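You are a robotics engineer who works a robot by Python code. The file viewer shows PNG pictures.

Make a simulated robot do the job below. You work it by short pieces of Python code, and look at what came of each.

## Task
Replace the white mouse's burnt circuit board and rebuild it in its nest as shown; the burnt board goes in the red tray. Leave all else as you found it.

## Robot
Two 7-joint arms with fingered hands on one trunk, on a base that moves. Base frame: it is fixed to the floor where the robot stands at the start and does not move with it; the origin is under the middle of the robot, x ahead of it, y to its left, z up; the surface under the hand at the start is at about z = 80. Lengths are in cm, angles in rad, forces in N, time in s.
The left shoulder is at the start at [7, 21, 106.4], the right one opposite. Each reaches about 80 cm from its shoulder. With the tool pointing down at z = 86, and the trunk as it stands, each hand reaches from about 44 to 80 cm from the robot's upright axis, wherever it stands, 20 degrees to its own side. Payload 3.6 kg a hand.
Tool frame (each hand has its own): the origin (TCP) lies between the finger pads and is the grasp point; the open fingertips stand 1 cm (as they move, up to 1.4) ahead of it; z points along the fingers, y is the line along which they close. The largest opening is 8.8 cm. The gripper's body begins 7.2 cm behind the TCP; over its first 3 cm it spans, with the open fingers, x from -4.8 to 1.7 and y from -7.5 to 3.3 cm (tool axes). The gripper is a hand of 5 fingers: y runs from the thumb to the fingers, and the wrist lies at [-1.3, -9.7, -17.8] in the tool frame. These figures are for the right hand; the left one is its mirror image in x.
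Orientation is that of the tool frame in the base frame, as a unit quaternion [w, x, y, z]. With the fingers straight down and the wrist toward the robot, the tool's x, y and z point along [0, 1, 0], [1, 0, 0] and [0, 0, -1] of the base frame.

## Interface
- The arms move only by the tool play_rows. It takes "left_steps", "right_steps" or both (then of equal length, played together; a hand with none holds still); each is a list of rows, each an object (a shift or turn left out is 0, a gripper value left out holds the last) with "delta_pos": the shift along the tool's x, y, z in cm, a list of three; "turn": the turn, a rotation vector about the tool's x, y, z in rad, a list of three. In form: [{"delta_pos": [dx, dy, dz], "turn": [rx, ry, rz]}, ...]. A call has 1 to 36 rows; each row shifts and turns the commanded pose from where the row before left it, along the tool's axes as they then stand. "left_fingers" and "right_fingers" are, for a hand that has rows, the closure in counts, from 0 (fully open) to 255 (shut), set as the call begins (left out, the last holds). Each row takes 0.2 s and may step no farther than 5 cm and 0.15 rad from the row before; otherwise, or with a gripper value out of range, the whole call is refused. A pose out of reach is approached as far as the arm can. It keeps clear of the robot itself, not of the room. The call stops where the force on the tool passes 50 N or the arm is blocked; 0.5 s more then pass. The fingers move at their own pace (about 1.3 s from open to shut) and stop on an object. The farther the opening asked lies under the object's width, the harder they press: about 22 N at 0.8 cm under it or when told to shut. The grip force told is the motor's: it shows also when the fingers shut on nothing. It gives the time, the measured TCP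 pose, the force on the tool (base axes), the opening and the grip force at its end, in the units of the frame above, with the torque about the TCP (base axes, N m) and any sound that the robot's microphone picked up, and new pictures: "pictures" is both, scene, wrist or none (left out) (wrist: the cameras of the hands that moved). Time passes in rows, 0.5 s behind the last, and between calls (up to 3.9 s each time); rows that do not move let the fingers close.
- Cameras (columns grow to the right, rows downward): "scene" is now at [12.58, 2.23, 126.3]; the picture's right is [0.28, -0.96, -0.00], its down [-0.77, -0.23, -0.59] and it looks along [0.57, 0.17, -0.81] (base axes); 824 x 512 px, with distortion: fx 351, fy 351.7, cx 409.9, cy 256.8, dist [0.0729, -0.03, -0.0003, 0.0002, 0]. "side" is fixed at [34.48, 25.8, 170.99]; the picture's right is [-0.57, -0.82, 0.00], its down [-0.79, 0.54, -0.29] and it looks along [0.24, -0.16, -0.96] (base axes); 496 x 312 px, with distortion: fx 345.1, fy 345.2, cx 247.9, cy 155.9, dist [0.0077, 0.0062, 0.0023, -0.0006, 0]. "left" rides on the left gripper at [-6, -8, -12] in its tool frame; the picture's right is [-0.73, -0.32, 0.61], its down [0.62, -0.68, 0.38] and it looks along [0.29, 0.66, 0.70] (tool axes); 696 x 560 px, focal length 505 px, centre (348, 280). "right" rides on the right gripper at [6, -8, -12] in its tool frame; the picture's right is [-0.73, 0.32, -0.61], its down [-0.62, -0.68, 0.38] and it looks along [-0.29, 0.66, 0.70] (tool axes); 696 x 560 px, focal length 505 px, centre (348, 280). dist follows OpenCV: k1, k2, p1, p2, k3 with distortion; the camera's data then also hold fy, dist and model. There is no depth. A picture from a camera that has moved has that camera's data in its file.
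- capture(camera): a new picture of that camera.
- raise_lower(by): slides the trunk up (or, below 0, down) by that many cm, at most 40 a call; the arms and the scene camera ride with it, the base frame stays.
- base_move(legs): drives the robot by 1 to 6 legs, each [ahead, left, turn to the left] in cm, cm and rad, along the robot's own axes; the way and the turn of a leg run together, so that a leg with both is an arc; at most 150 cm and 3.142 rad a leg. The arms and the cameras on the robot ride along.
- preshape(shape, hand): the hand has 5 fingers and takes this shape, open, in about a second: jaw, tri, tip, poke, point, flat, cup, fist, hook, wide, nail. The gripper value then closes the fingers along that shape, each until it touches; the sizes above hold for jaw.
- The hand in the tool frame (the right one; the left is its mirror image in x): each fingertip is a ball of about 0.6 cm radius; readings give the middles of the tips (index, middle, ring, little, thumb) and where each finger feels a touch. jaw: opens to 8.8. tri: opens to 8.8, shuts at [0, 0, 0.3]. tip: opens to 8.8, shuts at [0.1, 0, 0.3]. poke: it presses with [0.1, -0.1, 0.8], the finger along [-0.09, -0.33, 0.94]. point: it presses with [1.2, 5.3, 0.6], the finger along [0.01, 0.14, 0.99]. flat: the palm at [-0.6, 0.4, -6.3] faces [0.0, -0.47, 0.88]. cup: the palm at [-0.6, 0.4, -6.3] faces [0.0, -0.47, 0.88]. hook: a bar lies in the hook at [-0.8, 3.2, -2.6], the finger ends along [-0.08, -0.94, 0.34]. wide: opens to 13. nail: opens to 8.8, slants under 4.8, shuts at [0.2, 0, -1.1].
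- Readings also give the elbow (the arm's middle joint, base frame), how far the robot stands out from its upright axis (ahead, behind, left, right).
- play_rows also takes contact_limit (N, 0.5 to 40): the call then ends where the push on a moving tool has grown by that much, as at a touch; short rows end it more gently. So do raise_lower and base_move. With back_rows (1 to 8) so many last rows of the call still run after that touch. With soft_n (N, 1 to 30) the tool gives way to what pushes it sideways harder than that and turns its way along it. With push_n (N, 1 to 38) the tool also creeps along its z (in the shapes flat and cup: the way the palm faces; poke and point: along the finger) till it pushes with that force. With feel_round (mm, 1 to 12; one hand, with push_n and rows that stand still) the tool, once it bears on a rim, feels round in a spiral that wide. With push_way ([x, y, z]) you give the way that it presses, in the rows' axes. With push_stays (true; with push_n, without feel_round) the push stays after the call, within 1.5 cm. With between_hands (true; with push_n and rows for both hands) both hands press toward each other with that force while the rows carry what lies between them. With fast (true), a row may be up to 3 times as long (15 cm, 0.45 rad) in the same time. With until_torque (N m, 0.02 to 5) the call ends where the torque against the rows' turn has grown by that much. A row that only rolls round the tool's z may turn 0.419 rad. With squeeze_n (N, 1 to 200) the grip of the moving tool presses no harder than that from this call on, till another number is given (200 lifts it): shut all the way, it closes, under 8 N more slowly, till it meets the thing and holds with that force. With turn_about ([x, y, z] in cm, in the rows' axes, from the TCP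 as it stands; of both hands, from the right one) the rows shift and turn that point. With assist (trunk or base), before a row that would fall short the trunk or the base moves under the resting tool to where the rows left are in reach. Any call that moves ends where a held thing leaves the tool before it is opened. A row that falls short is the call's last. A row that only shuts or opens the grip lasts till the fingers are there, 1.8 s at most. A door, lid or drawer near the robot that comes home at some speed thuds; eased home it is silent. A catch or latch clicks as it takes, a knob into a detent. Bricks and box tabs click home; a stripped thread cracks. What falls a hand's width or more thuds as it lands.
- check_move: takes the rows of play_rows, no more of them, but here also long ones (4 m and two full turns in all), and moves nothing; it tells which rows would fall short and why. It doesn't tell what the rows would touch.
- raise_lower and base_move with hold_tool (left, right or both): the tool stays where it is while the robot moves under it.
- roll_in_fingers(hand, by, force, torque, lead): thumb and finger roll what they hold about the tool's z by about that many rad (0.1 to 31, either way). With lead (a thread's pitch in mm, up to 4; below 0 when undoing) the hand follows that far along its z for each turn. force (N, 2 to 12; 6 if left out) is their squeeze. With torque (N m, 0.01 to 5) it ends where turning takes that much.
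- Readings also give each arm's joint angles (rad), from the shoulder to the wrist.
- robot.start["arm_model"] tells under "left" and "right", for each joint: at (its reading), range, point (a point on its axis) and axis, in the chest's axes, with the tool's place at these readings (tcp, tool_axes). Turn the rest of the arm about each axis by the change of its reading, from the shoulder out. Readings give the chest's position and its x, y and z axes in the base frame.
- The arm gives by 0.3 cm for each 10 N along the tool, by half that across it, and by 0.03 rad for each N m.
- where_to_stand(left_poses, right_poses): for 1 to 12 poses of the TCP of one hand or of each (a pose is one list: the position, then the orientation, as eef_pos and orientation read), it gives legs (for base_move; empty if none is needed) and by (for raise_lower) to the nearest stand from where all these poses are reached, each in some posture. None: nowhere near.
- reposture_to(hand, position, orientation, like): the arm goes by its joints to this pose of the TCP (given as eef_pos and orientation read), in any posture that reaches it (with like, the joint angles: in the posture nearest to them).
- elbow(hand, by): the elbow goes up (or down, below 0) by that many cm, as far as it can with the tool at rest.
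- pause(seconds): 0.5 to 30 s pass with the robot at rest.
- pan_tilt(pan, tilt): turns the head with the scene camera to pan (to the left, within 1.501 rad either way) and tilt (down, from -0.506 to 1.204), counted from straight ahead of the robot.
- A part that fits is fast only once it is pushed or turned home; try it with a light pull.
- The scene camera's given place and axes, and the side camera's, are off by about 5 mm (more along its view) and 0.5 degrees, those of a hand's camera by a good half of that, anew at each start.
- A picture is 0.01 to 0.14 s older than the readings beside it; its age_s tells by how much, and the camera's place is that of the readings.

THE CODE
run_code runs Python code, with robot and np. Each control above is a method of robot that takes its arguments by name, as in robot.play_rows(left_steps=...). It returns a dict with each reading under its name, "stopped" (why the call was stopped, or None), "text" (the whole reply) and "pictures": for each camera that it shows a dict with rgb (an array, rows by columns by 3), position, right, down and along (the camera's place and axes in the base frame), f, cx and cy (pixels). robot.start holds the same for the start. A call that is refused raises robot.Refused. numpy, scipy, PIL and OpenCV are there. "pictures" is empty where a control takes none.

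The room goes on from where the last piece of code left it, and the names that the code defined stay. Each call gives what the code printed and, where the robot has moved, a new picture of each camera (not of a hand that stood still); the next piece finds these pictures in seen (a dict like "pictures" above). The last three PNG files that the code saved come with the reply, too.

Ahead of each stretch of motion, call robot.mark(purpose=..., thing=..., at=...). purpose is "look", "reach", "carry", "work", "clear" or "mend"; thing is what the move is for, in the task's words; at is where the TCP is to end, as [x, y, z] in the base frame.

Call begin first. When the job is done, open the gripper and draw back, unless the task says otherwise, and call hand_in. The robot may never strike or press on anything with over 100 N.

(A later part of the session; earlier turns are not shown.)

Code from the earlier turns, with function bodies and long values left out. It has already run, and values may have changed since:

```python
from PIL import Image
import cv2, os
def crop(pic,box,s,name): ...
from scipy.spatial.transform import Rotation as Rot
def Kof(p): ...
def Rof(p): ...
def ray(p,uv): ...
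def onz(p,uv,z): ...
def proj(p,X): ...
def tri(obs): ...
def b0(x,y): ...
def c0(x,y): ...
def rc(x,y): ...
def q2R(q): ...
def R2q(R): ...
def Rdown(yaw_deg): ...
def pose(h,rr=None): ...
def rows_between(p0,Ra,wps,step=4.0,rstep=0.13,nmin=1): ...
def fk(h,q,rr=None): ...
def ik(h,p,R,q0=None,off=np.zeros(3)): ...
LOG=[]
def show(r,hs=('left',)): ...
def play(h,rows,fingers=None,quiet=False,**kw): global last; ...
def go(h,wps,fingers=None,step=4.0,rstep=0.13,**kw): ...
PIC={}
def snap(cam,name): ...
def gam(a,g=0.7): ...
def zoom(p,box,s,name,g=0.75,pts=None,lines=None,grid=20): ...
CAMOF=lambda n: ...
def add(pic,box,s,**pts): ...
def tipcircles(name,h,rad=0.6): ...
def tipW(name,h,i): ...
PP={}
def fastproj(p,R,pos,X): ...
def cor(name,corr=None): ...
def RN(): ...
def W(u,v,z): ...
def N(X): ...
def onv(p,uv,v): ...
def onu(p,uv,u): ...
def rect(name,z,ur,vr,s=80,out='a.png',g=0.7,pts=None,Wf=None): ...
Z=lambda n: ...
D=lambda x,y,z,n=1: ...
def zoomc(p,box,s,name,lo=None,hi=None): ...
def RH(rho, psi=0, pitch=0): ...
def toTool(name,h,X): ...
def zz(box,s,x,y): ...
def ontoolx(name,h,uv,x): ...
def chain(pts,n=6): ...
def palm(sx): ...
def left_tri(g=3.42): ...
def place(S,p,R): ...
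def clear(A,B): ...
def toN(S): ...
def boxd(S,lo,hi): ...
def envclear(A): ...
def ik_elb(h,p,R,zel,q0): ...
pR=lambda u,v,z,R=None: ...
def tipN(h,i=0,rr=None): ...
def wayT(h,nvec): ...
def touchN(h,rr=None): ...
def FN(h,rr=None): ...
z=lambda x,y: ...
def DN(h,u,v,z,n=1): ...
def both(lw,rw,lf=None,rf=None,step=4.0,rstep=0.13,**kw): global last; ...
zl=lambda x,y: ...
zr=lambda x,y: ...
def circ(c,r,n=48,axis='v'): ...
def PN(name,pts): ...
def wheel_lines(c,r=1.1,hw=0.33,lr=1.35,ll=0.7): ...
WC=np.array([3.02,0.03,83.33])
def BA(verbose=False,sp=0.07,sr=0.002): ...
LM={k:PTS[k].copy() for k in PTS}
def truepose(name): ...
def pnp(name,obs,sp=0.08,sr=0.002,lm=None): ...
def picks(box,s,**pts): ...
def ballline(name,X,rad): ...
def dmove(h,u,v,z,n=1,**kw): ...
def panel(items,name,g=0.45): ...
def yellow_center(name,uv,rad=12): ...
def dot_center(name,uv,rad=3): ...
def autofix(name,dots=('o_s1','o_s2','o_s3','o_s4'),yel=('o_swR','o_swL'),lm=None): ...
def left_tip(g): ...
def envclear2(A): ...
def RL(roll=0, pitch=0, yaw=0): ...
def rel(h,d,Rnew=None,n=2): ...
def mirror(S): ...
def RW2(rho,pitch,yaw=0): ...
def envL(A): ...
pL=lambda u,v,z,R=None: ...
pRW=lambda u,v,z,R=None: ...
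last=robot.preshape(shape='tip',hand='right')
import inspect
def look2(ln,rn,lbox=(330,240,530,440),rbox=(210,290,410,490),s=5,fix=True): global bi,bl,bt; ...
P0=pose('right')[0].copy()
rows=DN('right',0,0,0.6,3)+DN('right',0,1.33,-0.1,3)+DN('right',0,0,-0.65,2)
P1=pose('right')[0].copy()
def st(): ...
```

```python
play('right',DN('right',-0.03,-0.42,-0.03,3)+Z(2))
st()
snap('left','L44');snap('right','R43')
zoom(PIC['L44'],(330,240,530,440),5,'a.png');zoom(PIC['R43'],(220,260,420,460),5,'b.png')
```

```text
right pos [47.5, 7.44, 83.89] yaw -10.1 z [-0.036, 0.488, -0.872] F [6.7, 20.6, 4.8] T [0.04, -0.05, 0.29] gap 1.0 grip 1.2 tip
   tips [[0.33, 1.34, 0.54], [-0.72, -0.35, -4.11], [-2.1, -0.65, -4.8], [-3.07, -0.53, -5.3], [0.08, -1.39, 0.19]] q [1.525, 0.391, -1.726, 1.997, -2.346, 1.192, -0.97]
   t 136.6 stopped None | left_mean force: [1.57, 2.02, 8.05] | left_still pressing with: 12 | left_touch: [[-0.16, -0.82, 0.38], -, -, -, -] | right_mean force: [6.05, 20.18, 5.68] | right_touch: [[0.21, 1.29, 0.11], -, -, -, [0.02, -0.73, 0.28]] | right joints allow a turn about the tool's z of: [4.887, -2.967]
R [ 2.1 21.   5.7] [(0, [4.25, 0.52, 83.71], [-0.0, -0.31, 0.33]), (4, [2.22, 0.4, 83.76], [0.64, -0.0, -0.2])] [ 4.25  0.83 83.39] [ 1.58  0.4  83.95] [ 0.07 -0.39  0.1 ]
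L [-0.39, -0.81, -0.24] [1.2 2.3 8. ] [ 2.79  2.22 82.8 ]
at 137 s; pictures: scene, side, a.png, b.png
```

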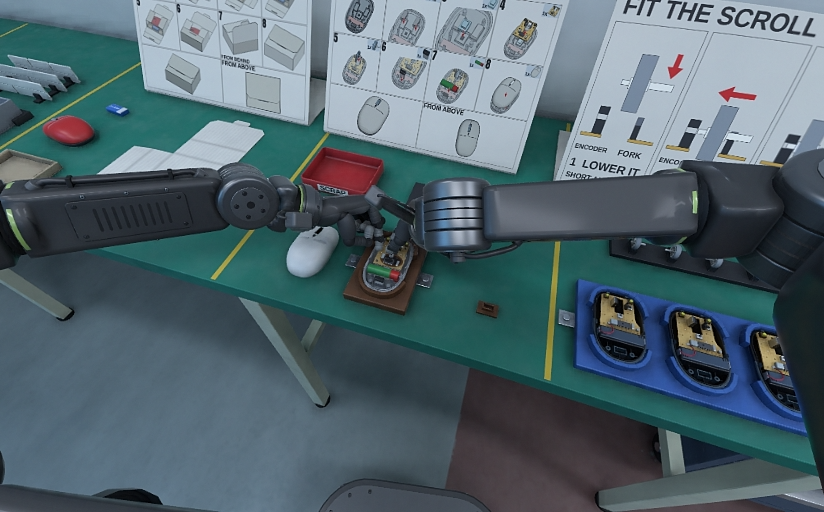

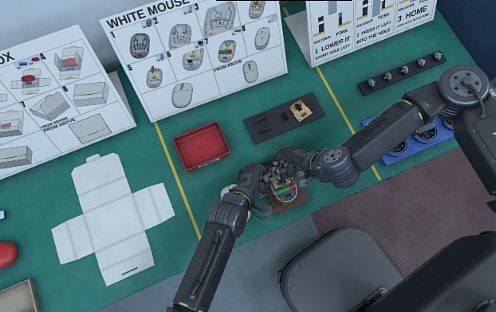

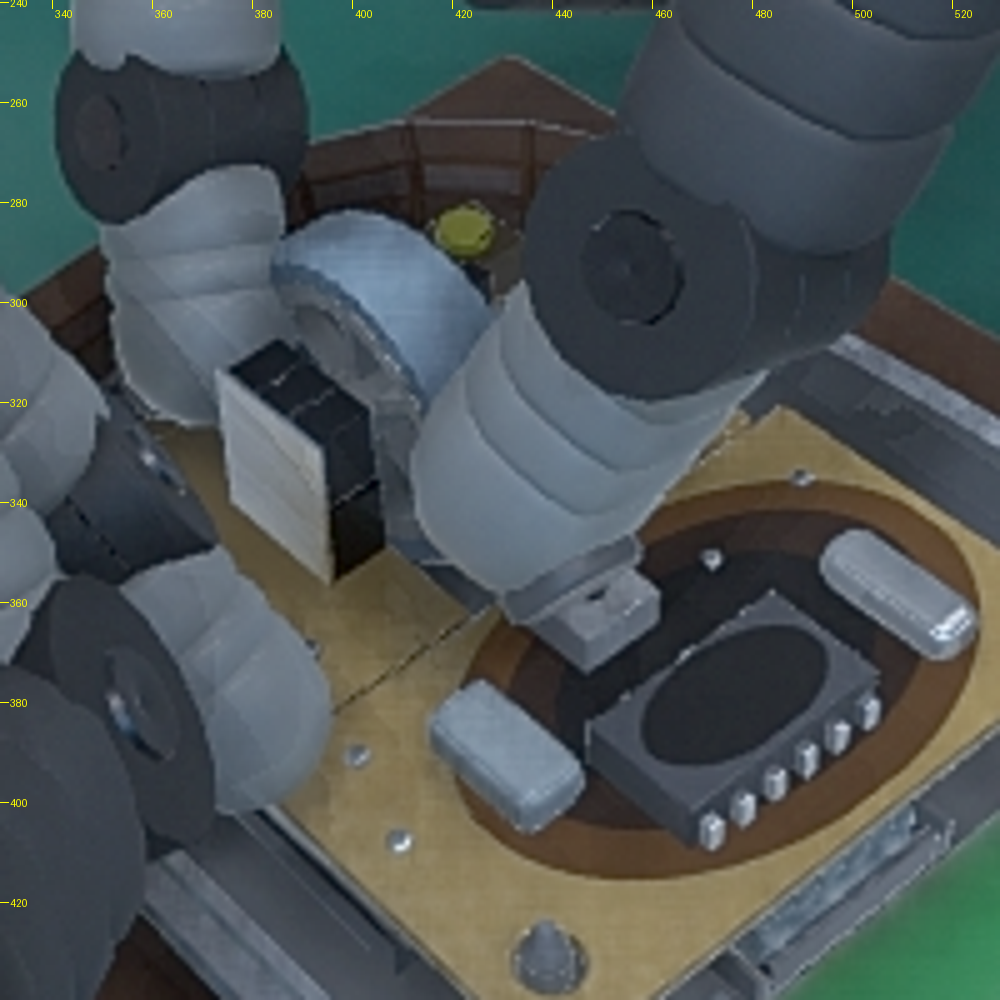

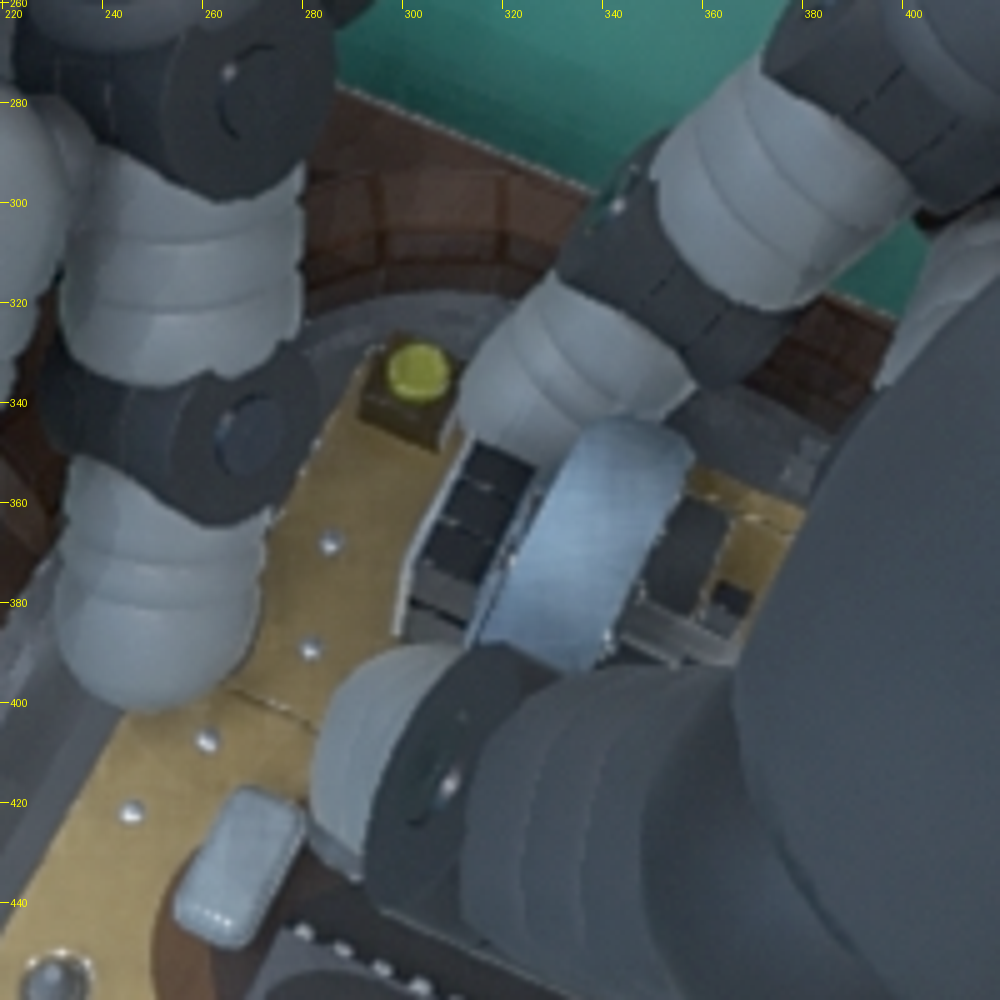

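```python
for r in LOG:
    if 'left_eef_pos' not in r or r['t']>60.5: continue
    s=r['text']
    try: print(r['t'],'L',N(pose('left',r)[0]).round(2),FN('left',r).round(1),r['left_gripper_force'],'| R',N(pose('right',r)[0]).round(2),FN('right',r).round(1),touchN('right',r),r['stopped'],[l for l in s.split('\n') if 'heard' in l])
    except Exception as e: print(r['t'],e)
for n in ('S0','S1','S3'): print(n,PIC[n]['rgb'].shape)
Image.fromarray(PIC['S1']['rgb']).save('a.png');Image.fromarray(PIC['L1']['rgb']).save('b.png');Image.fromarray(PIC['R1']['rgb']).save('c.png')
```

```text
6.3 L [ 4.35  5.53 91.97] [-0.2  0.3  0.3] 0.0 | R [ 13.33 -17.92 101.27] [-0.1  0.3 -0.8] [] None []
8.7 L [-0.43  0.18 84.8 ] [-0.4  0.9 -0.5] 0.1 | R [ 13.33 -17.91 101.27] [ 0.3  0.1 -1. ] [] None []
9.7 L [-0.39 -0.14 83.1 ] [-0.6  0.3  0.2] 0.1 | R [ 13.32 -17.91 101.28] [ 1.  -0.6  0.5] [] None []
11.1 L [-0.39 -0.13 83.05] [-0.  0. -0.] 12.0 | R [ 13.32 -17.92 101.28] [ 0.1 -0.3  0.1] [] None []
12.8 L [-0.2  -0.16 83.9 ] [ 0.  -0.2 -0.8] 12.3 | R [ 13.33 -17.92 101.27] [0.1 0.3 0.1] [] None []
14.4 L [-0.37 -0.16 83.05] [0.6 1.2 1.5] 11.5 | R [ 13.32 -17.9  101.28] [ 0.2  0.4 -0.6] [] None []
16.2 L [-0.42 -0.07 82.89] [0.7 0.1 0.5] 0.0 | R [ 13.32 -17.92 101.28] [ 0.1 -0.1 -0.1] [] None []
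16.9 L [-0.47 -0.06 83.52] [0.4 0.9 0.3] 0.1 | R [ 13.32 -17.92 101.28] [0.  0.3 0.3] [] None []
18.1 L [-0.47 -0.06 83.51] [-0.1  0.2 -0. ] 9.9 | R [ 13.32 -17.93 101.28] [0.3 0.1 0. ] [] None []
19.7 L [-0.54  0.04 84.19] [ 0.3  0.2 -1.1] 9.5 | R [ 13.33 -17.92 101.28] [-0.   0.1  0.2] [] None []
20.9 L [-0.44 -0.03 83.45] [-0.9  0.5  0.6] 10.5 | R [ 13.33 -17.91 101.27] [-0.1 -0.2  0.4] [] None []
26.2 L [-0.46 -0.04 83.45] [ 0.5 -0.5  0.8] 9.7 | R [ 1.05 -6.58 83.67] [-0.4 -0.4  0.2] [] None []
29.2 L [-0.47 -0.04 83.45] [0.1 0.2 0.8] 10.0 | R [ 1.38 -3.77 82.19] [-0.2  0.3  2.8] [(0, [1.39, -3.35, 81.66], [0.21, 0.15, -0.5])] stopped in row 9 (right hand): the force on the tool changed by as much as was asked; the commanded pose now lies on the row's line, as far along as the tool got []
30.8 L [-0.46  0.07 83.51] [-0.5  1.5  0.6] 9.1 | R [ 1.46 -3.8  82.19] [ 0.4 -6.3  3.6] [(0, [1.27, -3.08, 81.84], [0.06, 0.5, -0.42])] None []
32.2 L [-0.35 -0.13 83.66] [-0.5  3.7  0.7] 9.7 | R [ 1.61 -3.84 82.17] [  1. -16.   2.] [(0, [1.41, -3.05, 81.9], [0.06, 0.58, -0.34])] None []
34.8 L [-0.48  0.05 84.45] [-1.9  6.2  1. ] 17.8 | R [ 1.31 -2.94 82.38] [ -5.8 -14.    8.2] [(0, [2.57, -3.3, 82.74], [1.38, -0.61, 0.35])] None []
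36.8 L [-0.55 -0.08 84.25] [-1.2  0.4 -1.7] 18.4 | R [ 1.11 -5.37 82.68] [0.2 0.  1.4] [] None []
38.4 L [-0.49 -0.04 83.55] [-0.4  1.2  3.2] 12.0 | R [ 1.1  -5.34 82.67] [0.1 0.  0.5] [] None []
39.8 L [-0.47 -0.12 83.45] [ 0.5  0.9 10.4] 12.2 | R [ 1.06 -5.35 82.68] [ 0.1 -0.1 -0.2] [] None []
41.4 L [-0.46  0.02 83.62] [ 1.  -0.8  0.9] 12.2 | R [ 1.13 -5.37 82.68] [1.  0.4 0.4] [] None []
42.8 L [-0.59 -0.14 84.13] [-0.   0.2 -0.8] 11.8 | R [ 1.11 -5.34 82.67] [-0.3 -0.1 -0.3] [] None []
43.8 L [-0.46 -0.03 83.57] [-1.8 -1.1  2.4] 12.7 | R [ 1.09 -5.36 82.68] [-0.5 -0.3  0.1] [] None []
45.6 L [-0.39  0.09 83.31] [-0.7 -0.2  1. ] 0.0 | R [ 1.12 -5.35 82.66] [-0.1 -0.   0. ] [] None []
46.4 L [-0.51 -0.09 84.11] [ 0.2 -0.3 -0.3] 0.0 | R [ 1.11 -5.35 82.66] [-0.1  0.1 -0.4] [] None []
47.6 L [-0.51 -0.1  84.15] [0.  0.3 0.5] 7.7 | R [ 1.11 -5.34 82.66] [-0.1  0.  -0. ] [] None []
49.1 L [-0.39 -0.04 84.54] [-0.3 -0.4 -1.4] 8.3 | R [ 1.12 -5.35 82.66] [ 0.1  0.1 -0.2] [] None []
50.1 L [-0.35  0.02 84.16] [ 0.3 -0.6  1.8] 7.8 | R [ 1.1  -5.35 82.67] [0.  0.3 0.5] [] None []
52.4 L [-0.35  0.03 84.19] [ 0.7 -1.6  1.1] 7.9 | R [ 1.15 -4.03 82.31] [ 0.3 -2.4 -0.6] [(0, [1.1, -3.03, 82.11], [0.07, 0.72, -0.27])] stopped in row 8 (right hand): the force on the tool changed by as much as was asked; the commanded pose now lies on the row's line, as far along as the tool got []
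54.7 L [-0.4  -0.1  84.28] [-0.2  0.7  2.8] 8.1 | R [ 1.22 -3.84 82.9 ] [ 0.8 -8.4 -4.7] [(0, [1.04, -2.92, 82.65], [-0.06, 0.64, -0.32])] None []
57.3 L [-0.41 -0.09 84.3 ] [-1.5  2.   3.6] 8.1 | R [ 1.47 -3.43 82.43] [  6.2 -18.7   0.6] [(0, [0.84, -3.05, 82.66], [0.28, 0.6, -0.14])] None ['heard: pop']
60.4 L [-0.21 -0.07 85.16] [-0.3 -0.5  0.7] 4.7 | R [ 0.89 -4.77 82.73] [ 0.4 -0.4 -0.1] [] stopped in row 3 (left hand): the force on the tool changed by as much as was asked; the commanded pose now lies on the row's line, as far along as the tool got []
S0 (512, 824, 3)
S1 (512, 824, 3)
S3 (512, 824, 3)
at 137 s; pictures: a.png, b.png, c.png
```

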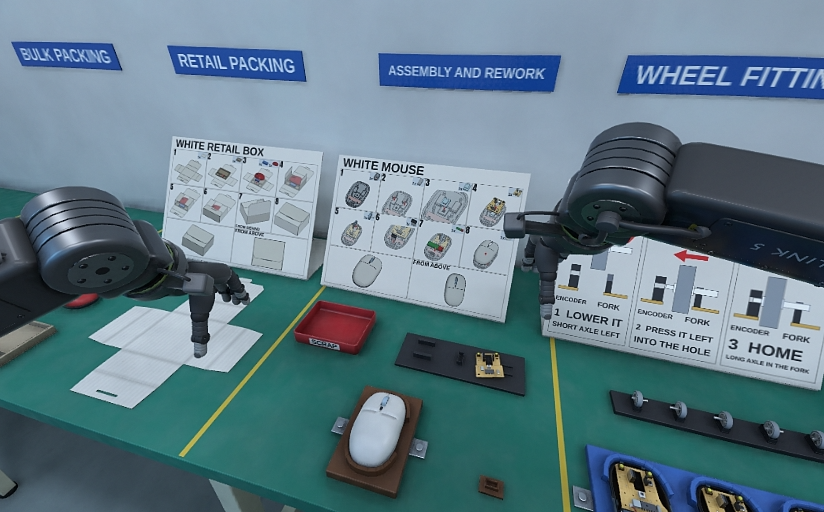

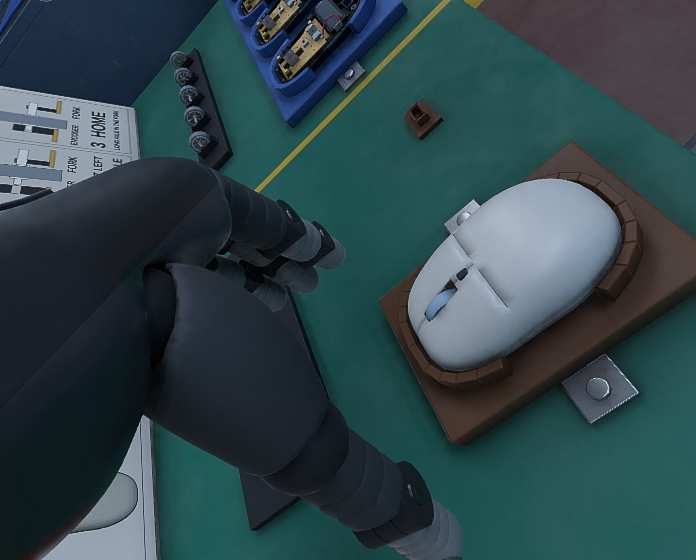

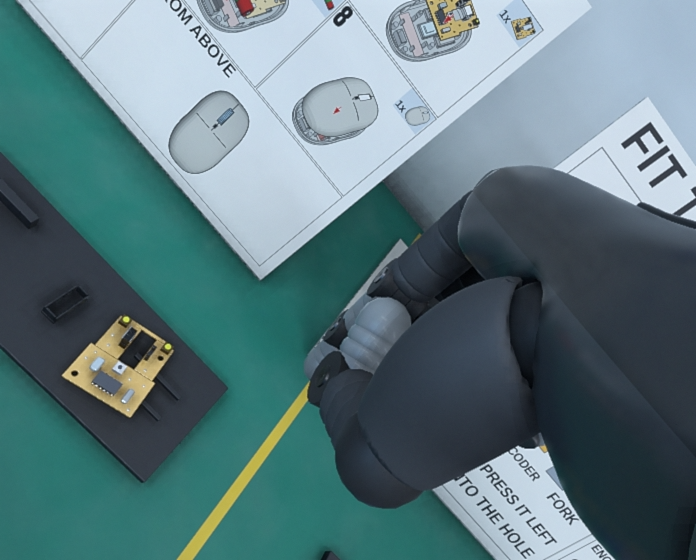

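```python
def sheet(names,w=348,cols=4,file='a.png'):
    from PIL import ImageDraw
    ims=[]
    for n in names:
        im=Image.fromarray(PIC[n]['rgb']);im=im.resize((w,int(im.height*w/im.width)));ImageDraw.Draw(im).text((4,4),n,fill=(255,255,0));ims.append(im)
    h=max(i.height for i in ims);S=Image.new('RGB',(w*cols,h*((len(ims)+cols-1)//cols)))
    for k,i in enumerate(ims): S.paste(i,(w*(k%cols),h*(k//cols)))
    S.save(file)
sheet(['L0','R0','L2','L3','L17','L18','L19','L20','L21','L33','L34','L35','R2','R21','R33','S3'])
```

```text
at 137 s; pictures: a.png
```

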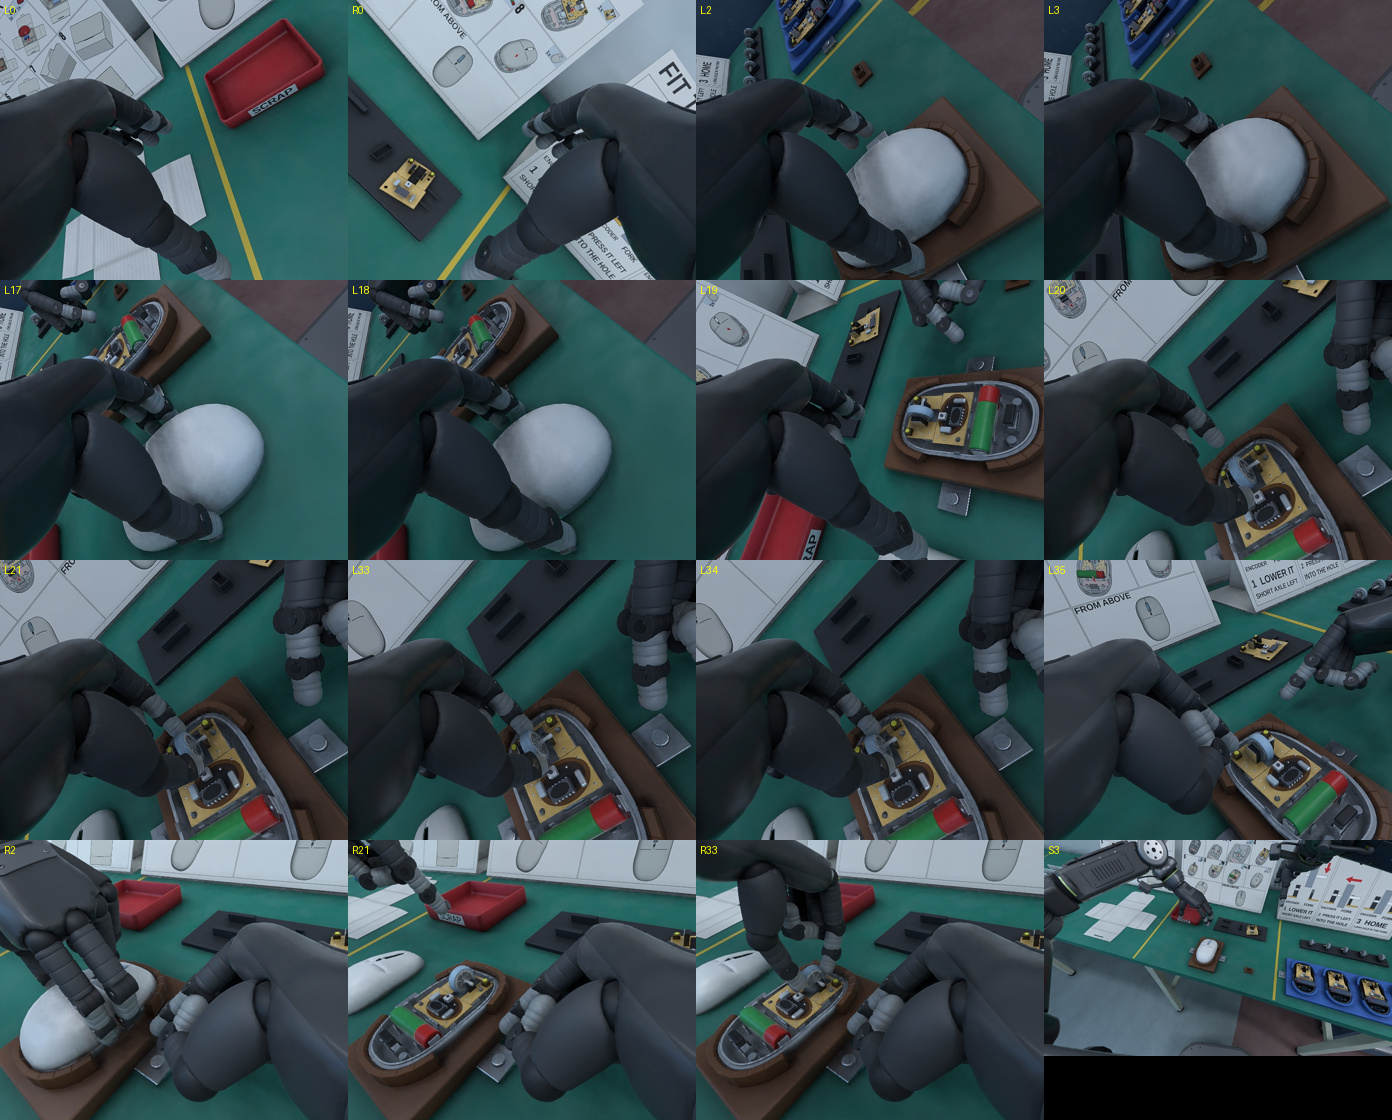

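```python
snap('scene','S14')
# average many scene pictures taken from the same head pose for less grain
names=[n for n in PIC if n[0]=='S' and np.allclose(PIC[n]['along'],PIC['S14']['along'],atol=0.01)]
print(names)
zoom(PIC['S13'],(325,25,405,105),12,'a.png',grid=0)
zoom(PIC['R1'],(50,300,190,430),8,'b.png',g=0.55)
zoom(PIC['L35'],(380,130,500,215),9,'c.png',g=0.55)
```

```text
['S3', 'S4', 'S5', 'S6', 'S7', 'S8', 'S9', 'S10', 'S11', 'S12', 'S13', 'S14']
at 137 s; pictures: a.png, b.png, c.png
```

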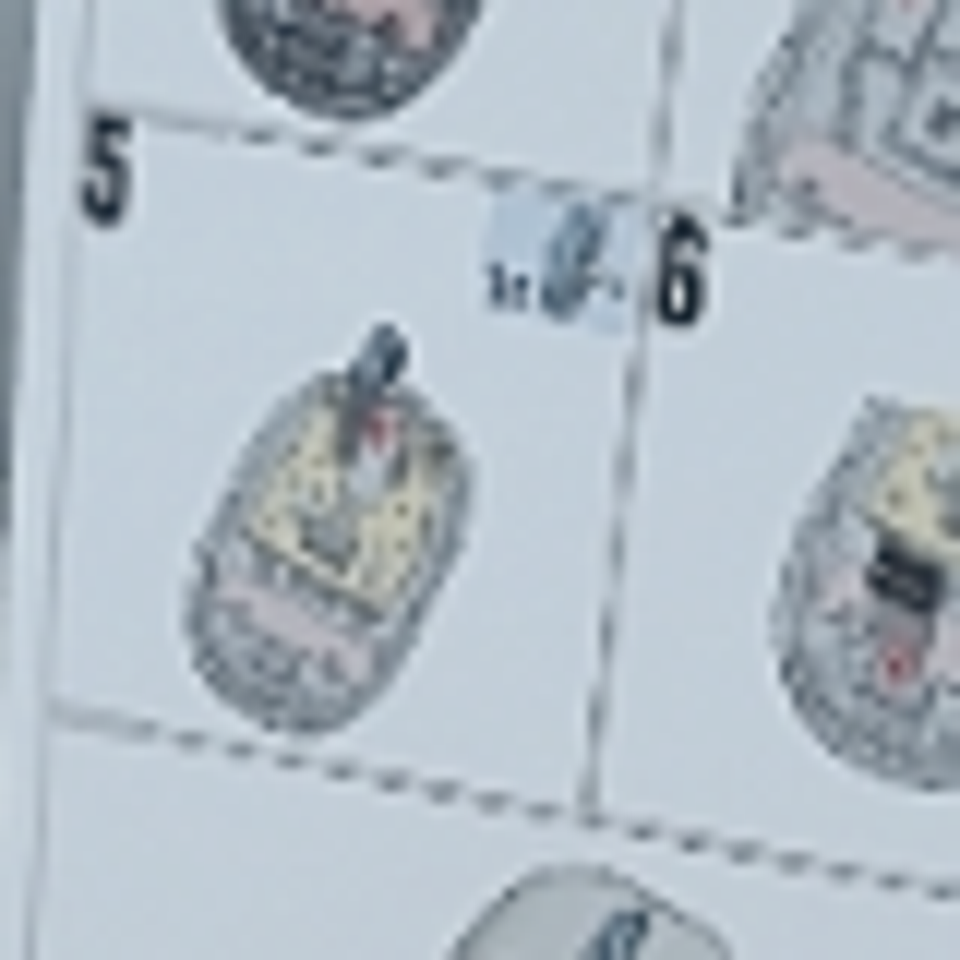

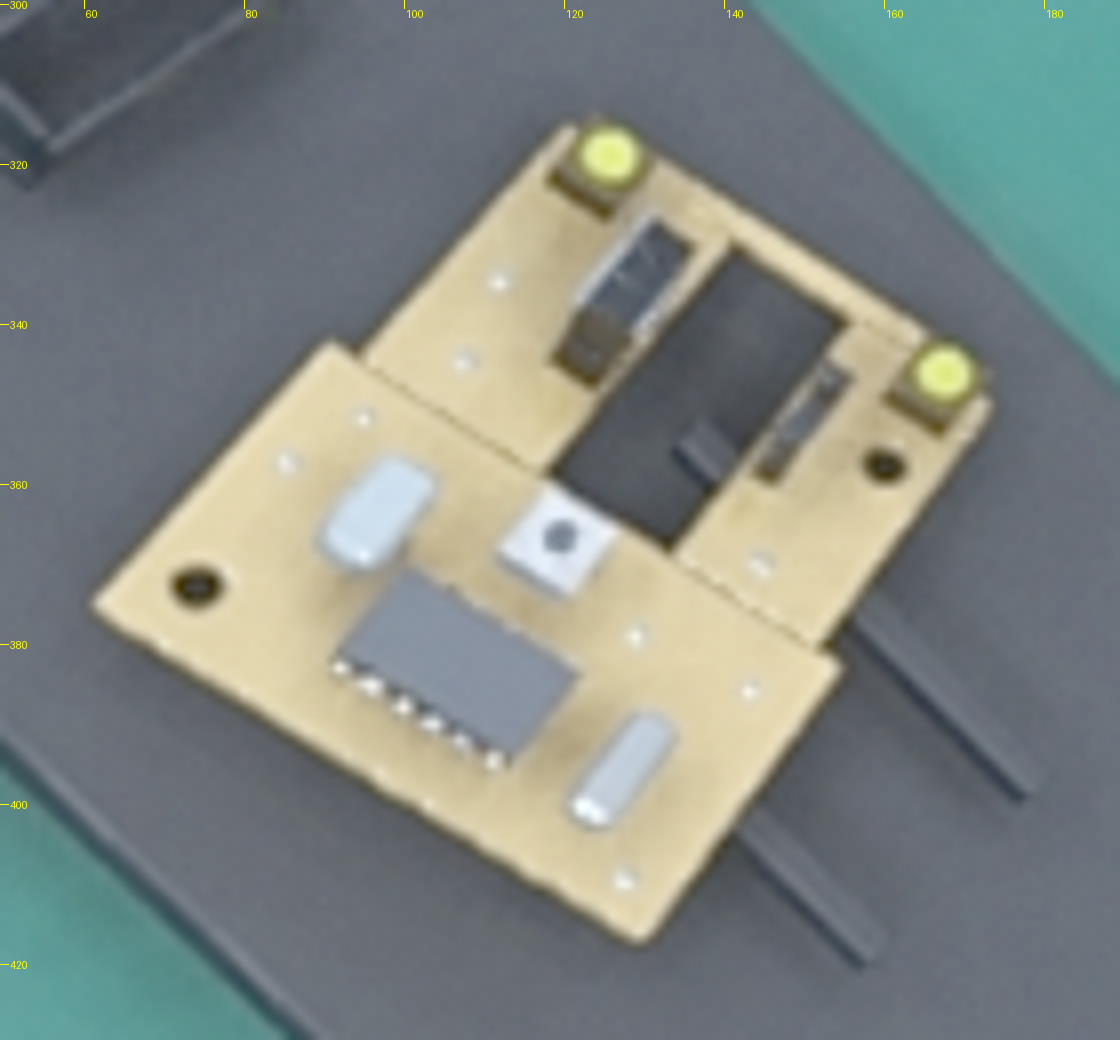

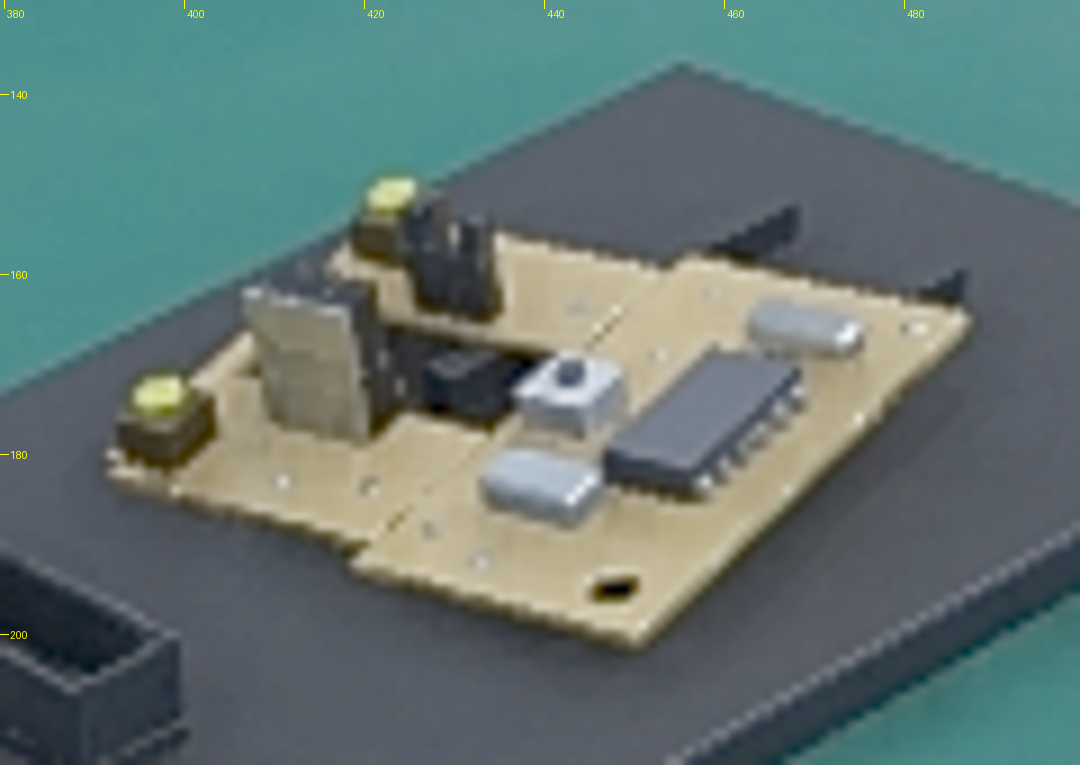

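```python
def rowsN(h,d,rv=(0,0,0),n=2,about=None):
    # relative rows: shift d (nest axes) and turn rv (deg, nest axes) about the point `about` (nest coords)
    t,R=pose(h);Q=Rot.from_rotvec(RN()@np.radians(np.array(rv,float))).as_matrix()
    c=t if about is None else W(*about)
    return rows_between(t,R,[(c+Q@(t-c)+RN()@np.array(d,float),Q@R,n)])
def Max(h='right',c=None):
    c=WC if c is None else c
    F=FN(h);T=RN().T@np.array(last[h+'_wrist_torque'])*100;r=N(pose(h)[0])-np.array(c)
    return (T+np.cross(r,F)).round(1)
robot.mark(purpose="mend",thing="scroll wheel",at=[float(x) for x in P1])
play('right',rowsN('right',(0.15,0.85,-0.08),(0,0,7),3,about=(3.02,0.7,83.7))+Z(2))
st();print('M',Max())
snap('left','L45');snap('right','R44')
zoom(PIC['L45'],(330,240,530,440),5,'a.png');zoom(PIC['R44'],(220,260,420,460),5,'b.png')
```

```text
right pos [47.83, 7.56, 83.88] yaw -3.7 z [-0.094, 0.479, -0.873] F [-2.0, 3.5, 3.0] T [-0.03, 0.01, 0.0] gap 1.04 grip 0.3 tip
   tips [[0.07, 1.04, 0.4], [-0.72, -0.35, -4.11], [-2.1, -0.65, -4.8], [-3.07, -0.53, -5.3], [0.11, -1.61, 0.27]] q [1.532, 0.401, -1.73, 1.955, -2.295, 1.093, -1.112]
   t 137.6 stopped None | left_mean force: [4.54, 6.37, 11.93] | left_still pressing with: 12 | left_touch: [[-0.18, -0.93, 0.38], -, -, -, -] | right_mean force: [-1.2, 4.27, 3.56] | right_touch: [[-0.01, 1.17, 0.49], -, -, -, [-0.05, -1.2, 0.34]] | right joints allow a turn about the tool's z of: [2.094, -2.793]
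R [-2.   4.   3.6] [(0, [4.34, 0.8, 83.28], [0.11, -0.01, -0.13]), (4, [2.04, 0.4, 83.73], [0.4, -0.06, -0.19])] [ 4.22  0.81 83.42] [ 1.64  0.46 83.92] [ 0.37 -0.21  0.09]
L [-0.47, -1.04, -0.19] [ 3.3  7.1 11.9] [ 2.83  2.19 82.79]
M [-3.8 -1.6  1.8]
at 138 s; pictures: scene, right, side, a.png, b.png
```

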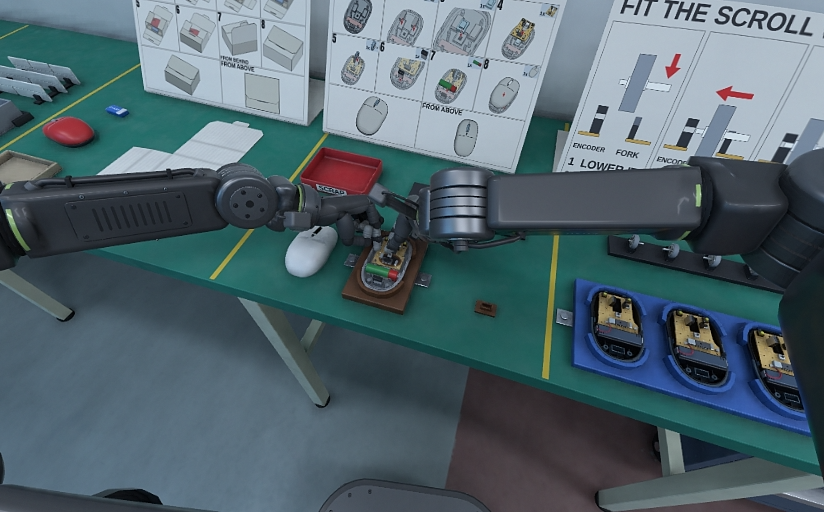

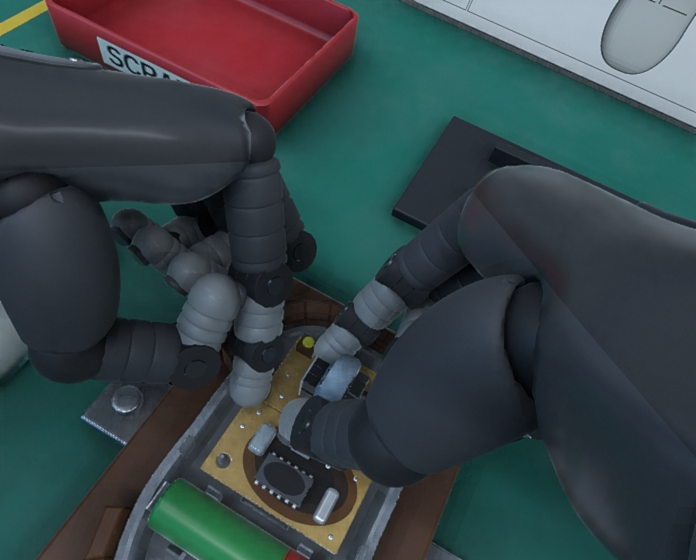

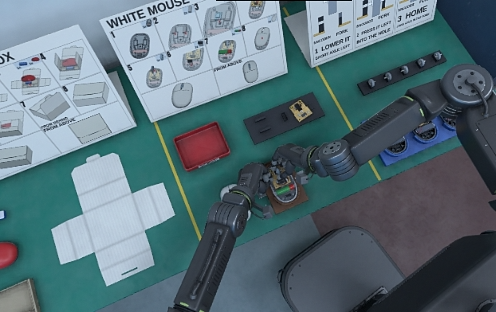

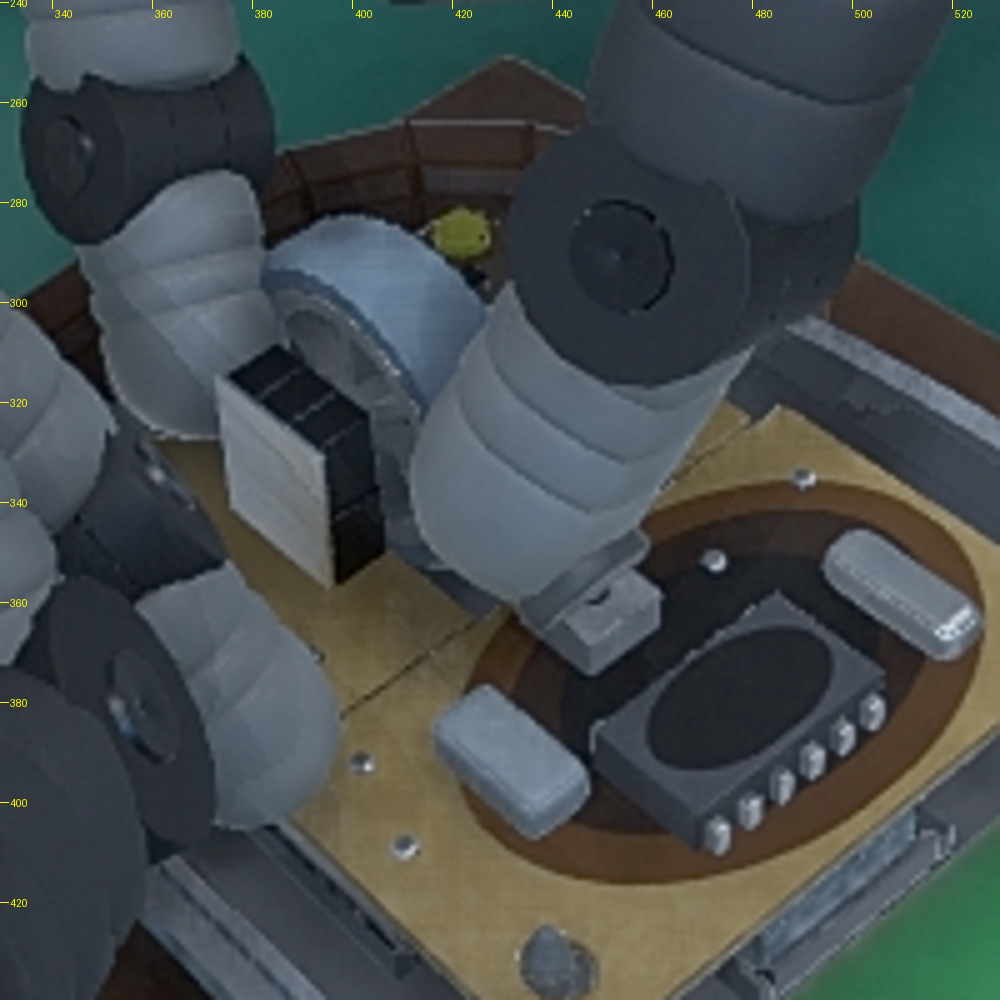

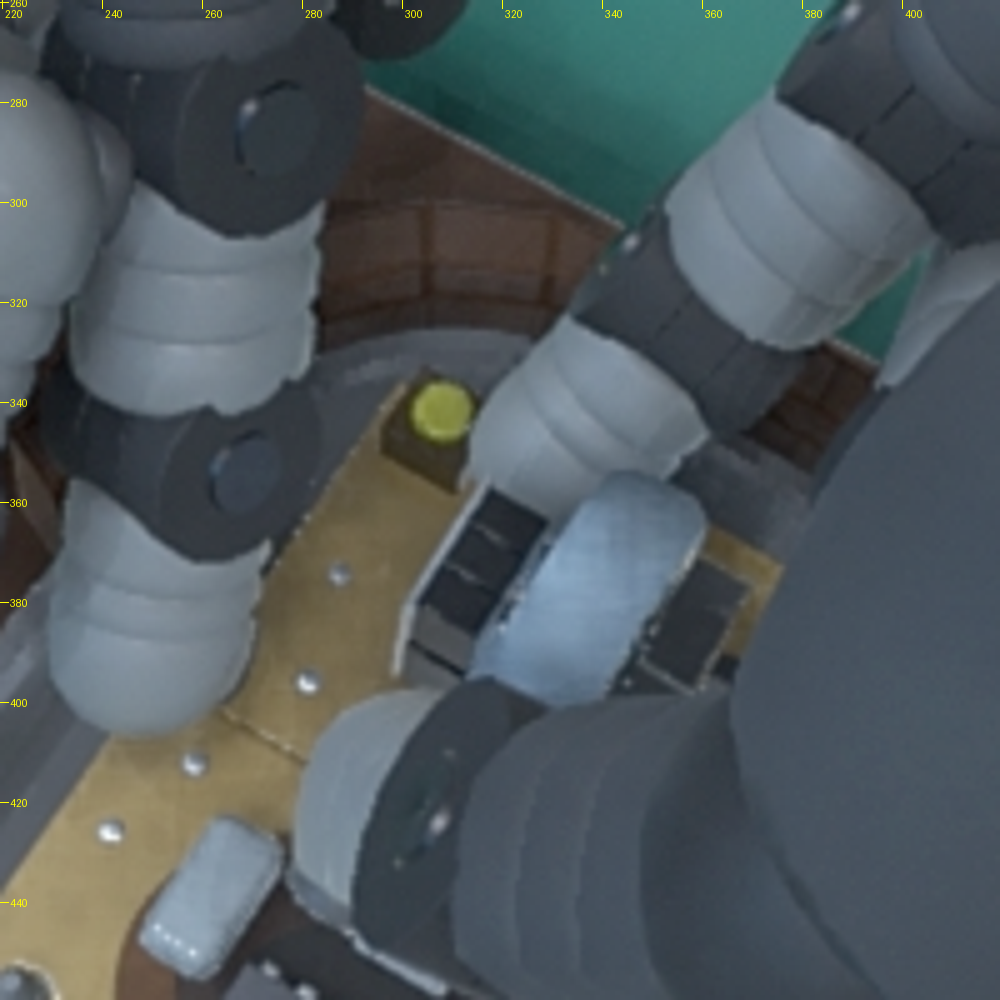

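```python
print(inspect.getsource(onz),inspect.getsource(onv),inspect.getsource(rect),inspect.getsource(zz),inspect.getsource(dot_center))
B=(330,240,530,440)
for k,xy in dict(o_l1=(268,720),o_l2=(318,825),o_l3=(360,910)).items():
    uv=dot_center('L37',zz(B,5,*xy));print(k,uv,N(onz(cor('L37'),uv if uv is not None else zz(B,5,*xy),82.61)))
```

```text
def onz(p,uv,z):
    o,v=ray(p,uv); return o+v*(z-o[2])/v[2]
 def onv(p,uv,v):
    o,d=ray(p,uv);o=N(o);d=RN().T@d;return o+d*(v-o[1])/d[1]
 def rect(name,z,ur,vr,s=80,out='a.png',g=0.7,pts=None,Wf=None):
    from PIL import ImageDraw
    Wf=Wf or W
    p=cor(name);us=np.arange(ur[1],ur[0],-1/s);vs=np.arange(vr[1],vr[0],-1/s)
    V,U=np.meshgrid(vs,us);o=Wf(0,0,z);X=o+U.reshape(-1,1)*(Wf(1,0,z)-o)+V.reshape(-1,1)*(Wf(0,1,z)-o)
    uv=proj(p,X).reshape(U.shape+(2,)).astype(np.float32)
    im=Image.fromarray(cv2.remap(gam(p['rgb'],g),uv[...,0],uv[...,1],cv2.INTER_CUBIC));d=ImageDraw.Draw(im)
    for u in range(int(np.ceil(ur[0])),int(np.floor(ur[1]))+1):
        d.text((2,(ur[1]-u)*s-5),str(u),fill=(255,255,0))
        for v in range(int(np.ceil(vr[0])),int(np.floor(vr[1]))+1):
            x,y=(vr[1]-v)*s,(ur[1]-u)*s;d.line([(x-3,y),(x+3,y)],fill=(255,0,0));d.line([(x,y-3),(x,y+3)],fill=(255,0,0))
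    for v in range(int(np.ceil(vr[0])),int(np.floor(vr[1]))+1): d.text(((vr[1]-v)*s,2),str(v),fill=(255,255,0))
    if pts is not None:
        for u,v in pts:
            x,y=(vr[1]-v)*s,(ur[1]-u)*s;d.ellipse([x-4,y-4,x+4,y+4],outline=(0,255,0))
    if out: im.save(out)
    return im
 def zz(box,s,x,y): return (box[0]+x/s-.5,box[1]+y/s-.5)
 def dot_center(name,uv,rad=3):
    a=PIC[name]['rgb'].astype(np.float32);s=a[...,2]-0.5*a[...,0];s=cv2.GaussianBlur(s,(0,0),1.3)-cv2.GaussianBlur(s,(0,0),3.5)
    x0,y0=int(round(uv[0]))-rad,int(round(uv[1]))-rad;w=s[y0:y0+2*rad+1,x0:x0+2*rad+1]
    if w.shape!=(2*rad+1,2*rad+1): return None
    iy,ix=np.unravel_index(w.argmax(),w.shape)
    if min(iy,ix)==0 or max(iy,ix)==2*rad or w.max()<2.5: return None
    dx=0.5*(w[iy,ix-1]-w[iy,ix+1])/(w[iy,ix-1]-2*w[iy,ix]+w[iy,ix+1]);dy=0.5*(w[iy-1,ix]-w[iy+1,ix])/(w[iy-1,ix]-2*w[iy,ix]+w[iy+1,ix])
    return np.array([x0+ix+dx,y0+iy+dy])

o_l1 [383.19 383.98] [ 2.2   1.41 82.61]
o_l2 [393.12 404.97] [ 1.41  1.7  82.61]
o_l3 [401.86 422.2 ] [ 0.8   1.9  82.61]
at 138 s; pictures: none, as the robot has not moved
```

```python
LM['o_l1']=W(2.2,1.41,82.61);LM['o_l2']=W(1.41,1.70,82.61);LM['o_l3']=W(0.80,1.90,82.61)
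DOTS=('o_s1','o_s2','o_s3','o_s4','o_l1','o_l2','o_l3')
def dotscore(name):
    a=PIC[name]['rgb'].astype(np.float32);s=a[...,2]-0.5*a[...,0];return cv2.GaussianBlur(s,(0,0),1.3)-cv2.GaussianBlur(s,(0,0),3.5)
def autofix2(name,dots=DOTS,yel=('o_swR','o_swL'),lm=None,rng=16,sp=0.15,sr=0.003):
    lm=lm or LM;PP[name]=np.zeros(6);p=cor(name);S=np.clip(dotscore(name),0,8);uv0=proj(p,[lm[k] for k in dots]);best=(-1,0,0)
    Sm=cv2.dilate(S,np.ones((2,2)))
    for dx in range(-rng,rng+1):
        for dy in range(-rng,rng+1):
            q=np.round(uv0+[dx,dy]).astype(int);ok=(q[:,0]>=0)&(q[:,0]<S.shape[1])&(q[:,1]>=0)&(q[:,1]<S.shape[0])
            sc=Sm[q[ok,1],q[ok,0]].sum()-0.01*np.hypot(dx,dy)
            if sc>best[0]: best=(sc,dx,dy)
    sh=np.array(best[1:],float);obs={}
    for k,uv in zip(dots,uv0):
        c=dot_center(name,uv+sh)
        if c is not None: obs[k]=c
    for k in yel:
        uv=proj(p,lm[k])[0]+sh;c=yellow_center(name,uv,7)
        if c is not None and np.linalg.norm(c-uv)<3: obs[k]=c
    return sh,pnp(name,obs,sp=sp,sr=sr,lm=lm)
def rectv(name,v,ur,zr,s=130,g=0.6):
    p=cor(name);us=np.arange(ur[1],ur[0],-1/s);zs=np.arange(zr[1],zr[0],-1/s);U,Zz=np.meshgrid(us,zs)
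    o=W(0,v,0);X=o+U.reshape(-1,1)*(W(1,v,0)-o)+Zz.reshape(-1,1)*np.array([0,0,1.])
    uv=proj(p,X).reshape(U.shape+(2,)).astype(np.float32)
    return cv2.remap(gam(p['rgb'],g),uv[...,0],uv[...,1],cv2.INTER_CUBIC)
ims=[]
for n in ('L19','L35','L37','L38','L40','L41','L44','L45'):
    if n!='L19': print(n,autofix2(n))
    a=rectv(n,0.35,(1.7,4.35),(82.1,84.7)).astype(float);a=np.clip((a-np.percentile(a,8))/(np.percentile(a,97)-np.percentile(a,8)),0,1)*255;ims.append(a.astype(np.uint8))
Image.fromarray(np.vstack([np.hstack(ims[:4]),np.hstack(ims[4:])])).save('a.png')
```

```text
L35 (array([-2., -3.]), {'o_s1': [0.0, 0.0], 'o_l1': [-0.3, 0.0], 'o_swR': [0.2, -0.1], 'o_swL': [0.1, 0.1]})
L37 (array([-1.,  0.]), {'o_s1': [-0.2, -0.3], 'o_s2': [-0.3, 0.2], 'o_s3': [0.0, -0.1], 'o_s4': [0.1, -0.0], 'o_l1': [0.1, -0.2], 'o_l2': [-0.0, 0.1], 'o_l3': [0.0, 0.1], 'o_swR': [0.3, 0.1]})
L38 (array([-2.,  1.]), {'o_s1': [0.0, 0.0]})
L40 (array([-5.,  4.]), {'o_s2': [0.1, 0.6], 'o_s3': [0.0, 0.0], 'o_l2': [-0.2, -0.3], 'o_l3': [0.0, -0.1]})
L41 (array([-8.,  2.]), {'o_s4': [0.6, 0.8], 'o_l1': [3.6, 1.3], 'o_l3': [-1.4, -2.9], 'o_swR': [-0.5, -0.7]})
L44 (array([ 2., -1.]), {'o_s2': [-0.1, 0.3], 'o_s3': [-0.0, -0.4], 'o_s4': [-0.2, 0.2], 'o_l1': [1.4, -0.2], 'o_l2': [-0.0, 0.2], 'o_l3': [0.3, 0.2], 'o_swR': [-0.8, -0.5]})
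L45 (array([-2., -3.]), {'o_s2': [-0.1, 0.0], 'o_s4': [-0.2, -0.0], 'o_l1': [1.9, 0.5], 'o_l2': [-0.4, -0.1], 'o_l3': [0.8, 0.1], 'o_swR': [-0.3, -0.4]})
at 138 s; pictures: a.png
```

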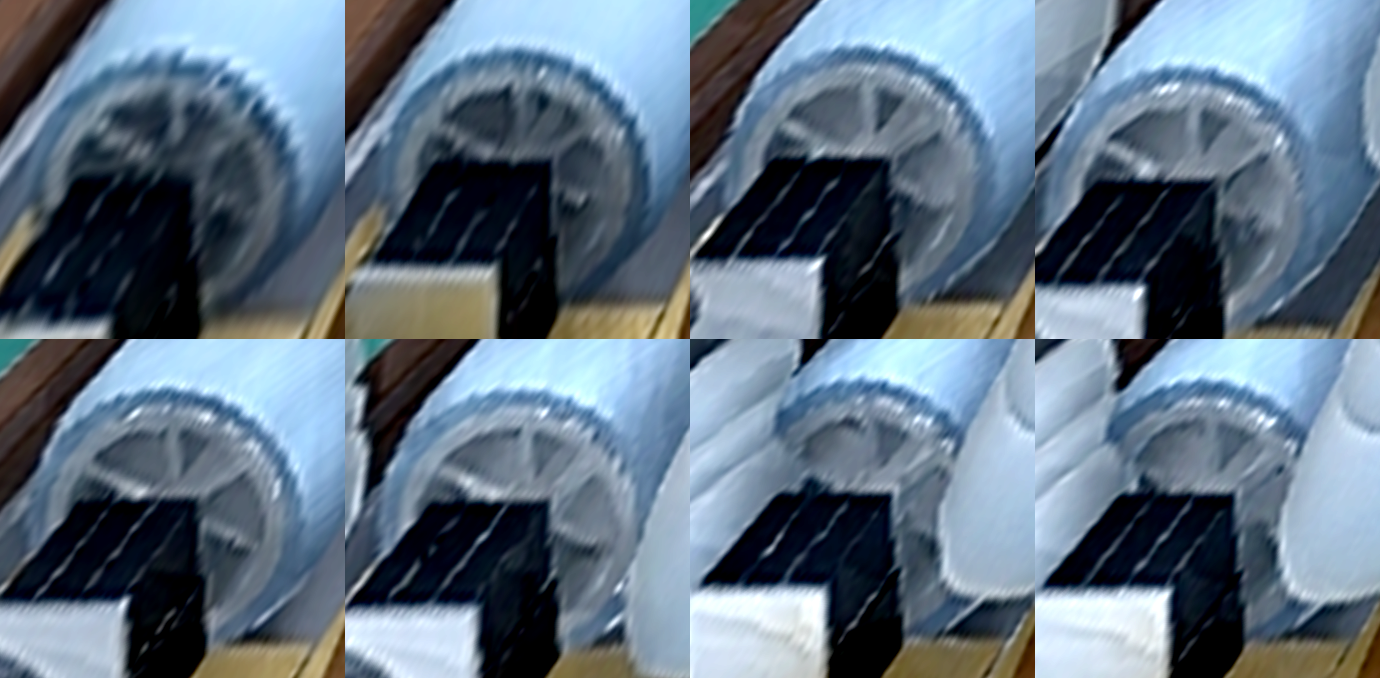

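```python
ims=[]
for n in ('R29','R30','R31','R32','R33','R21'):
    im=Image.fromarray(gam(PIC[n]['rgb'],0.7)).crop((60,240,340,460)).resize((700,550),Image.BICUBIC)
    from PIL import ImageDraw
    ImageDraw.Draw(im).text((4,4),n+' '+str(N(PIC[n]['left_pose'][0]).round(2)),fill=(255,255,0));ims.append(np.array(im))
Image.fromarray(np.vstack([np.hstack(ims[:2]),np.hstack(ims[2:4])])).save('a.png')
ims=[]
for n in ('L30','L31','L32','L33'):
    im=Image.fromarray(gam(PIC[n]['rgb'],0.6)).crop((250,280,530,540)).resize((700,650),Image.BICUBIC)
    ImageDraw.Draw(im).text((4,4),n+' '+str(N(PIC[n]['left_pose'][0]).round(2)),fill=(255,255,0));ims.append(np.array(im))
Image.fromarray(np.vstack([np.hstack(ims[:2]),np.hstack(ims[2:4])])).save('b.png')
```

```text
at 138 s; pictures: a.png, b.png
```

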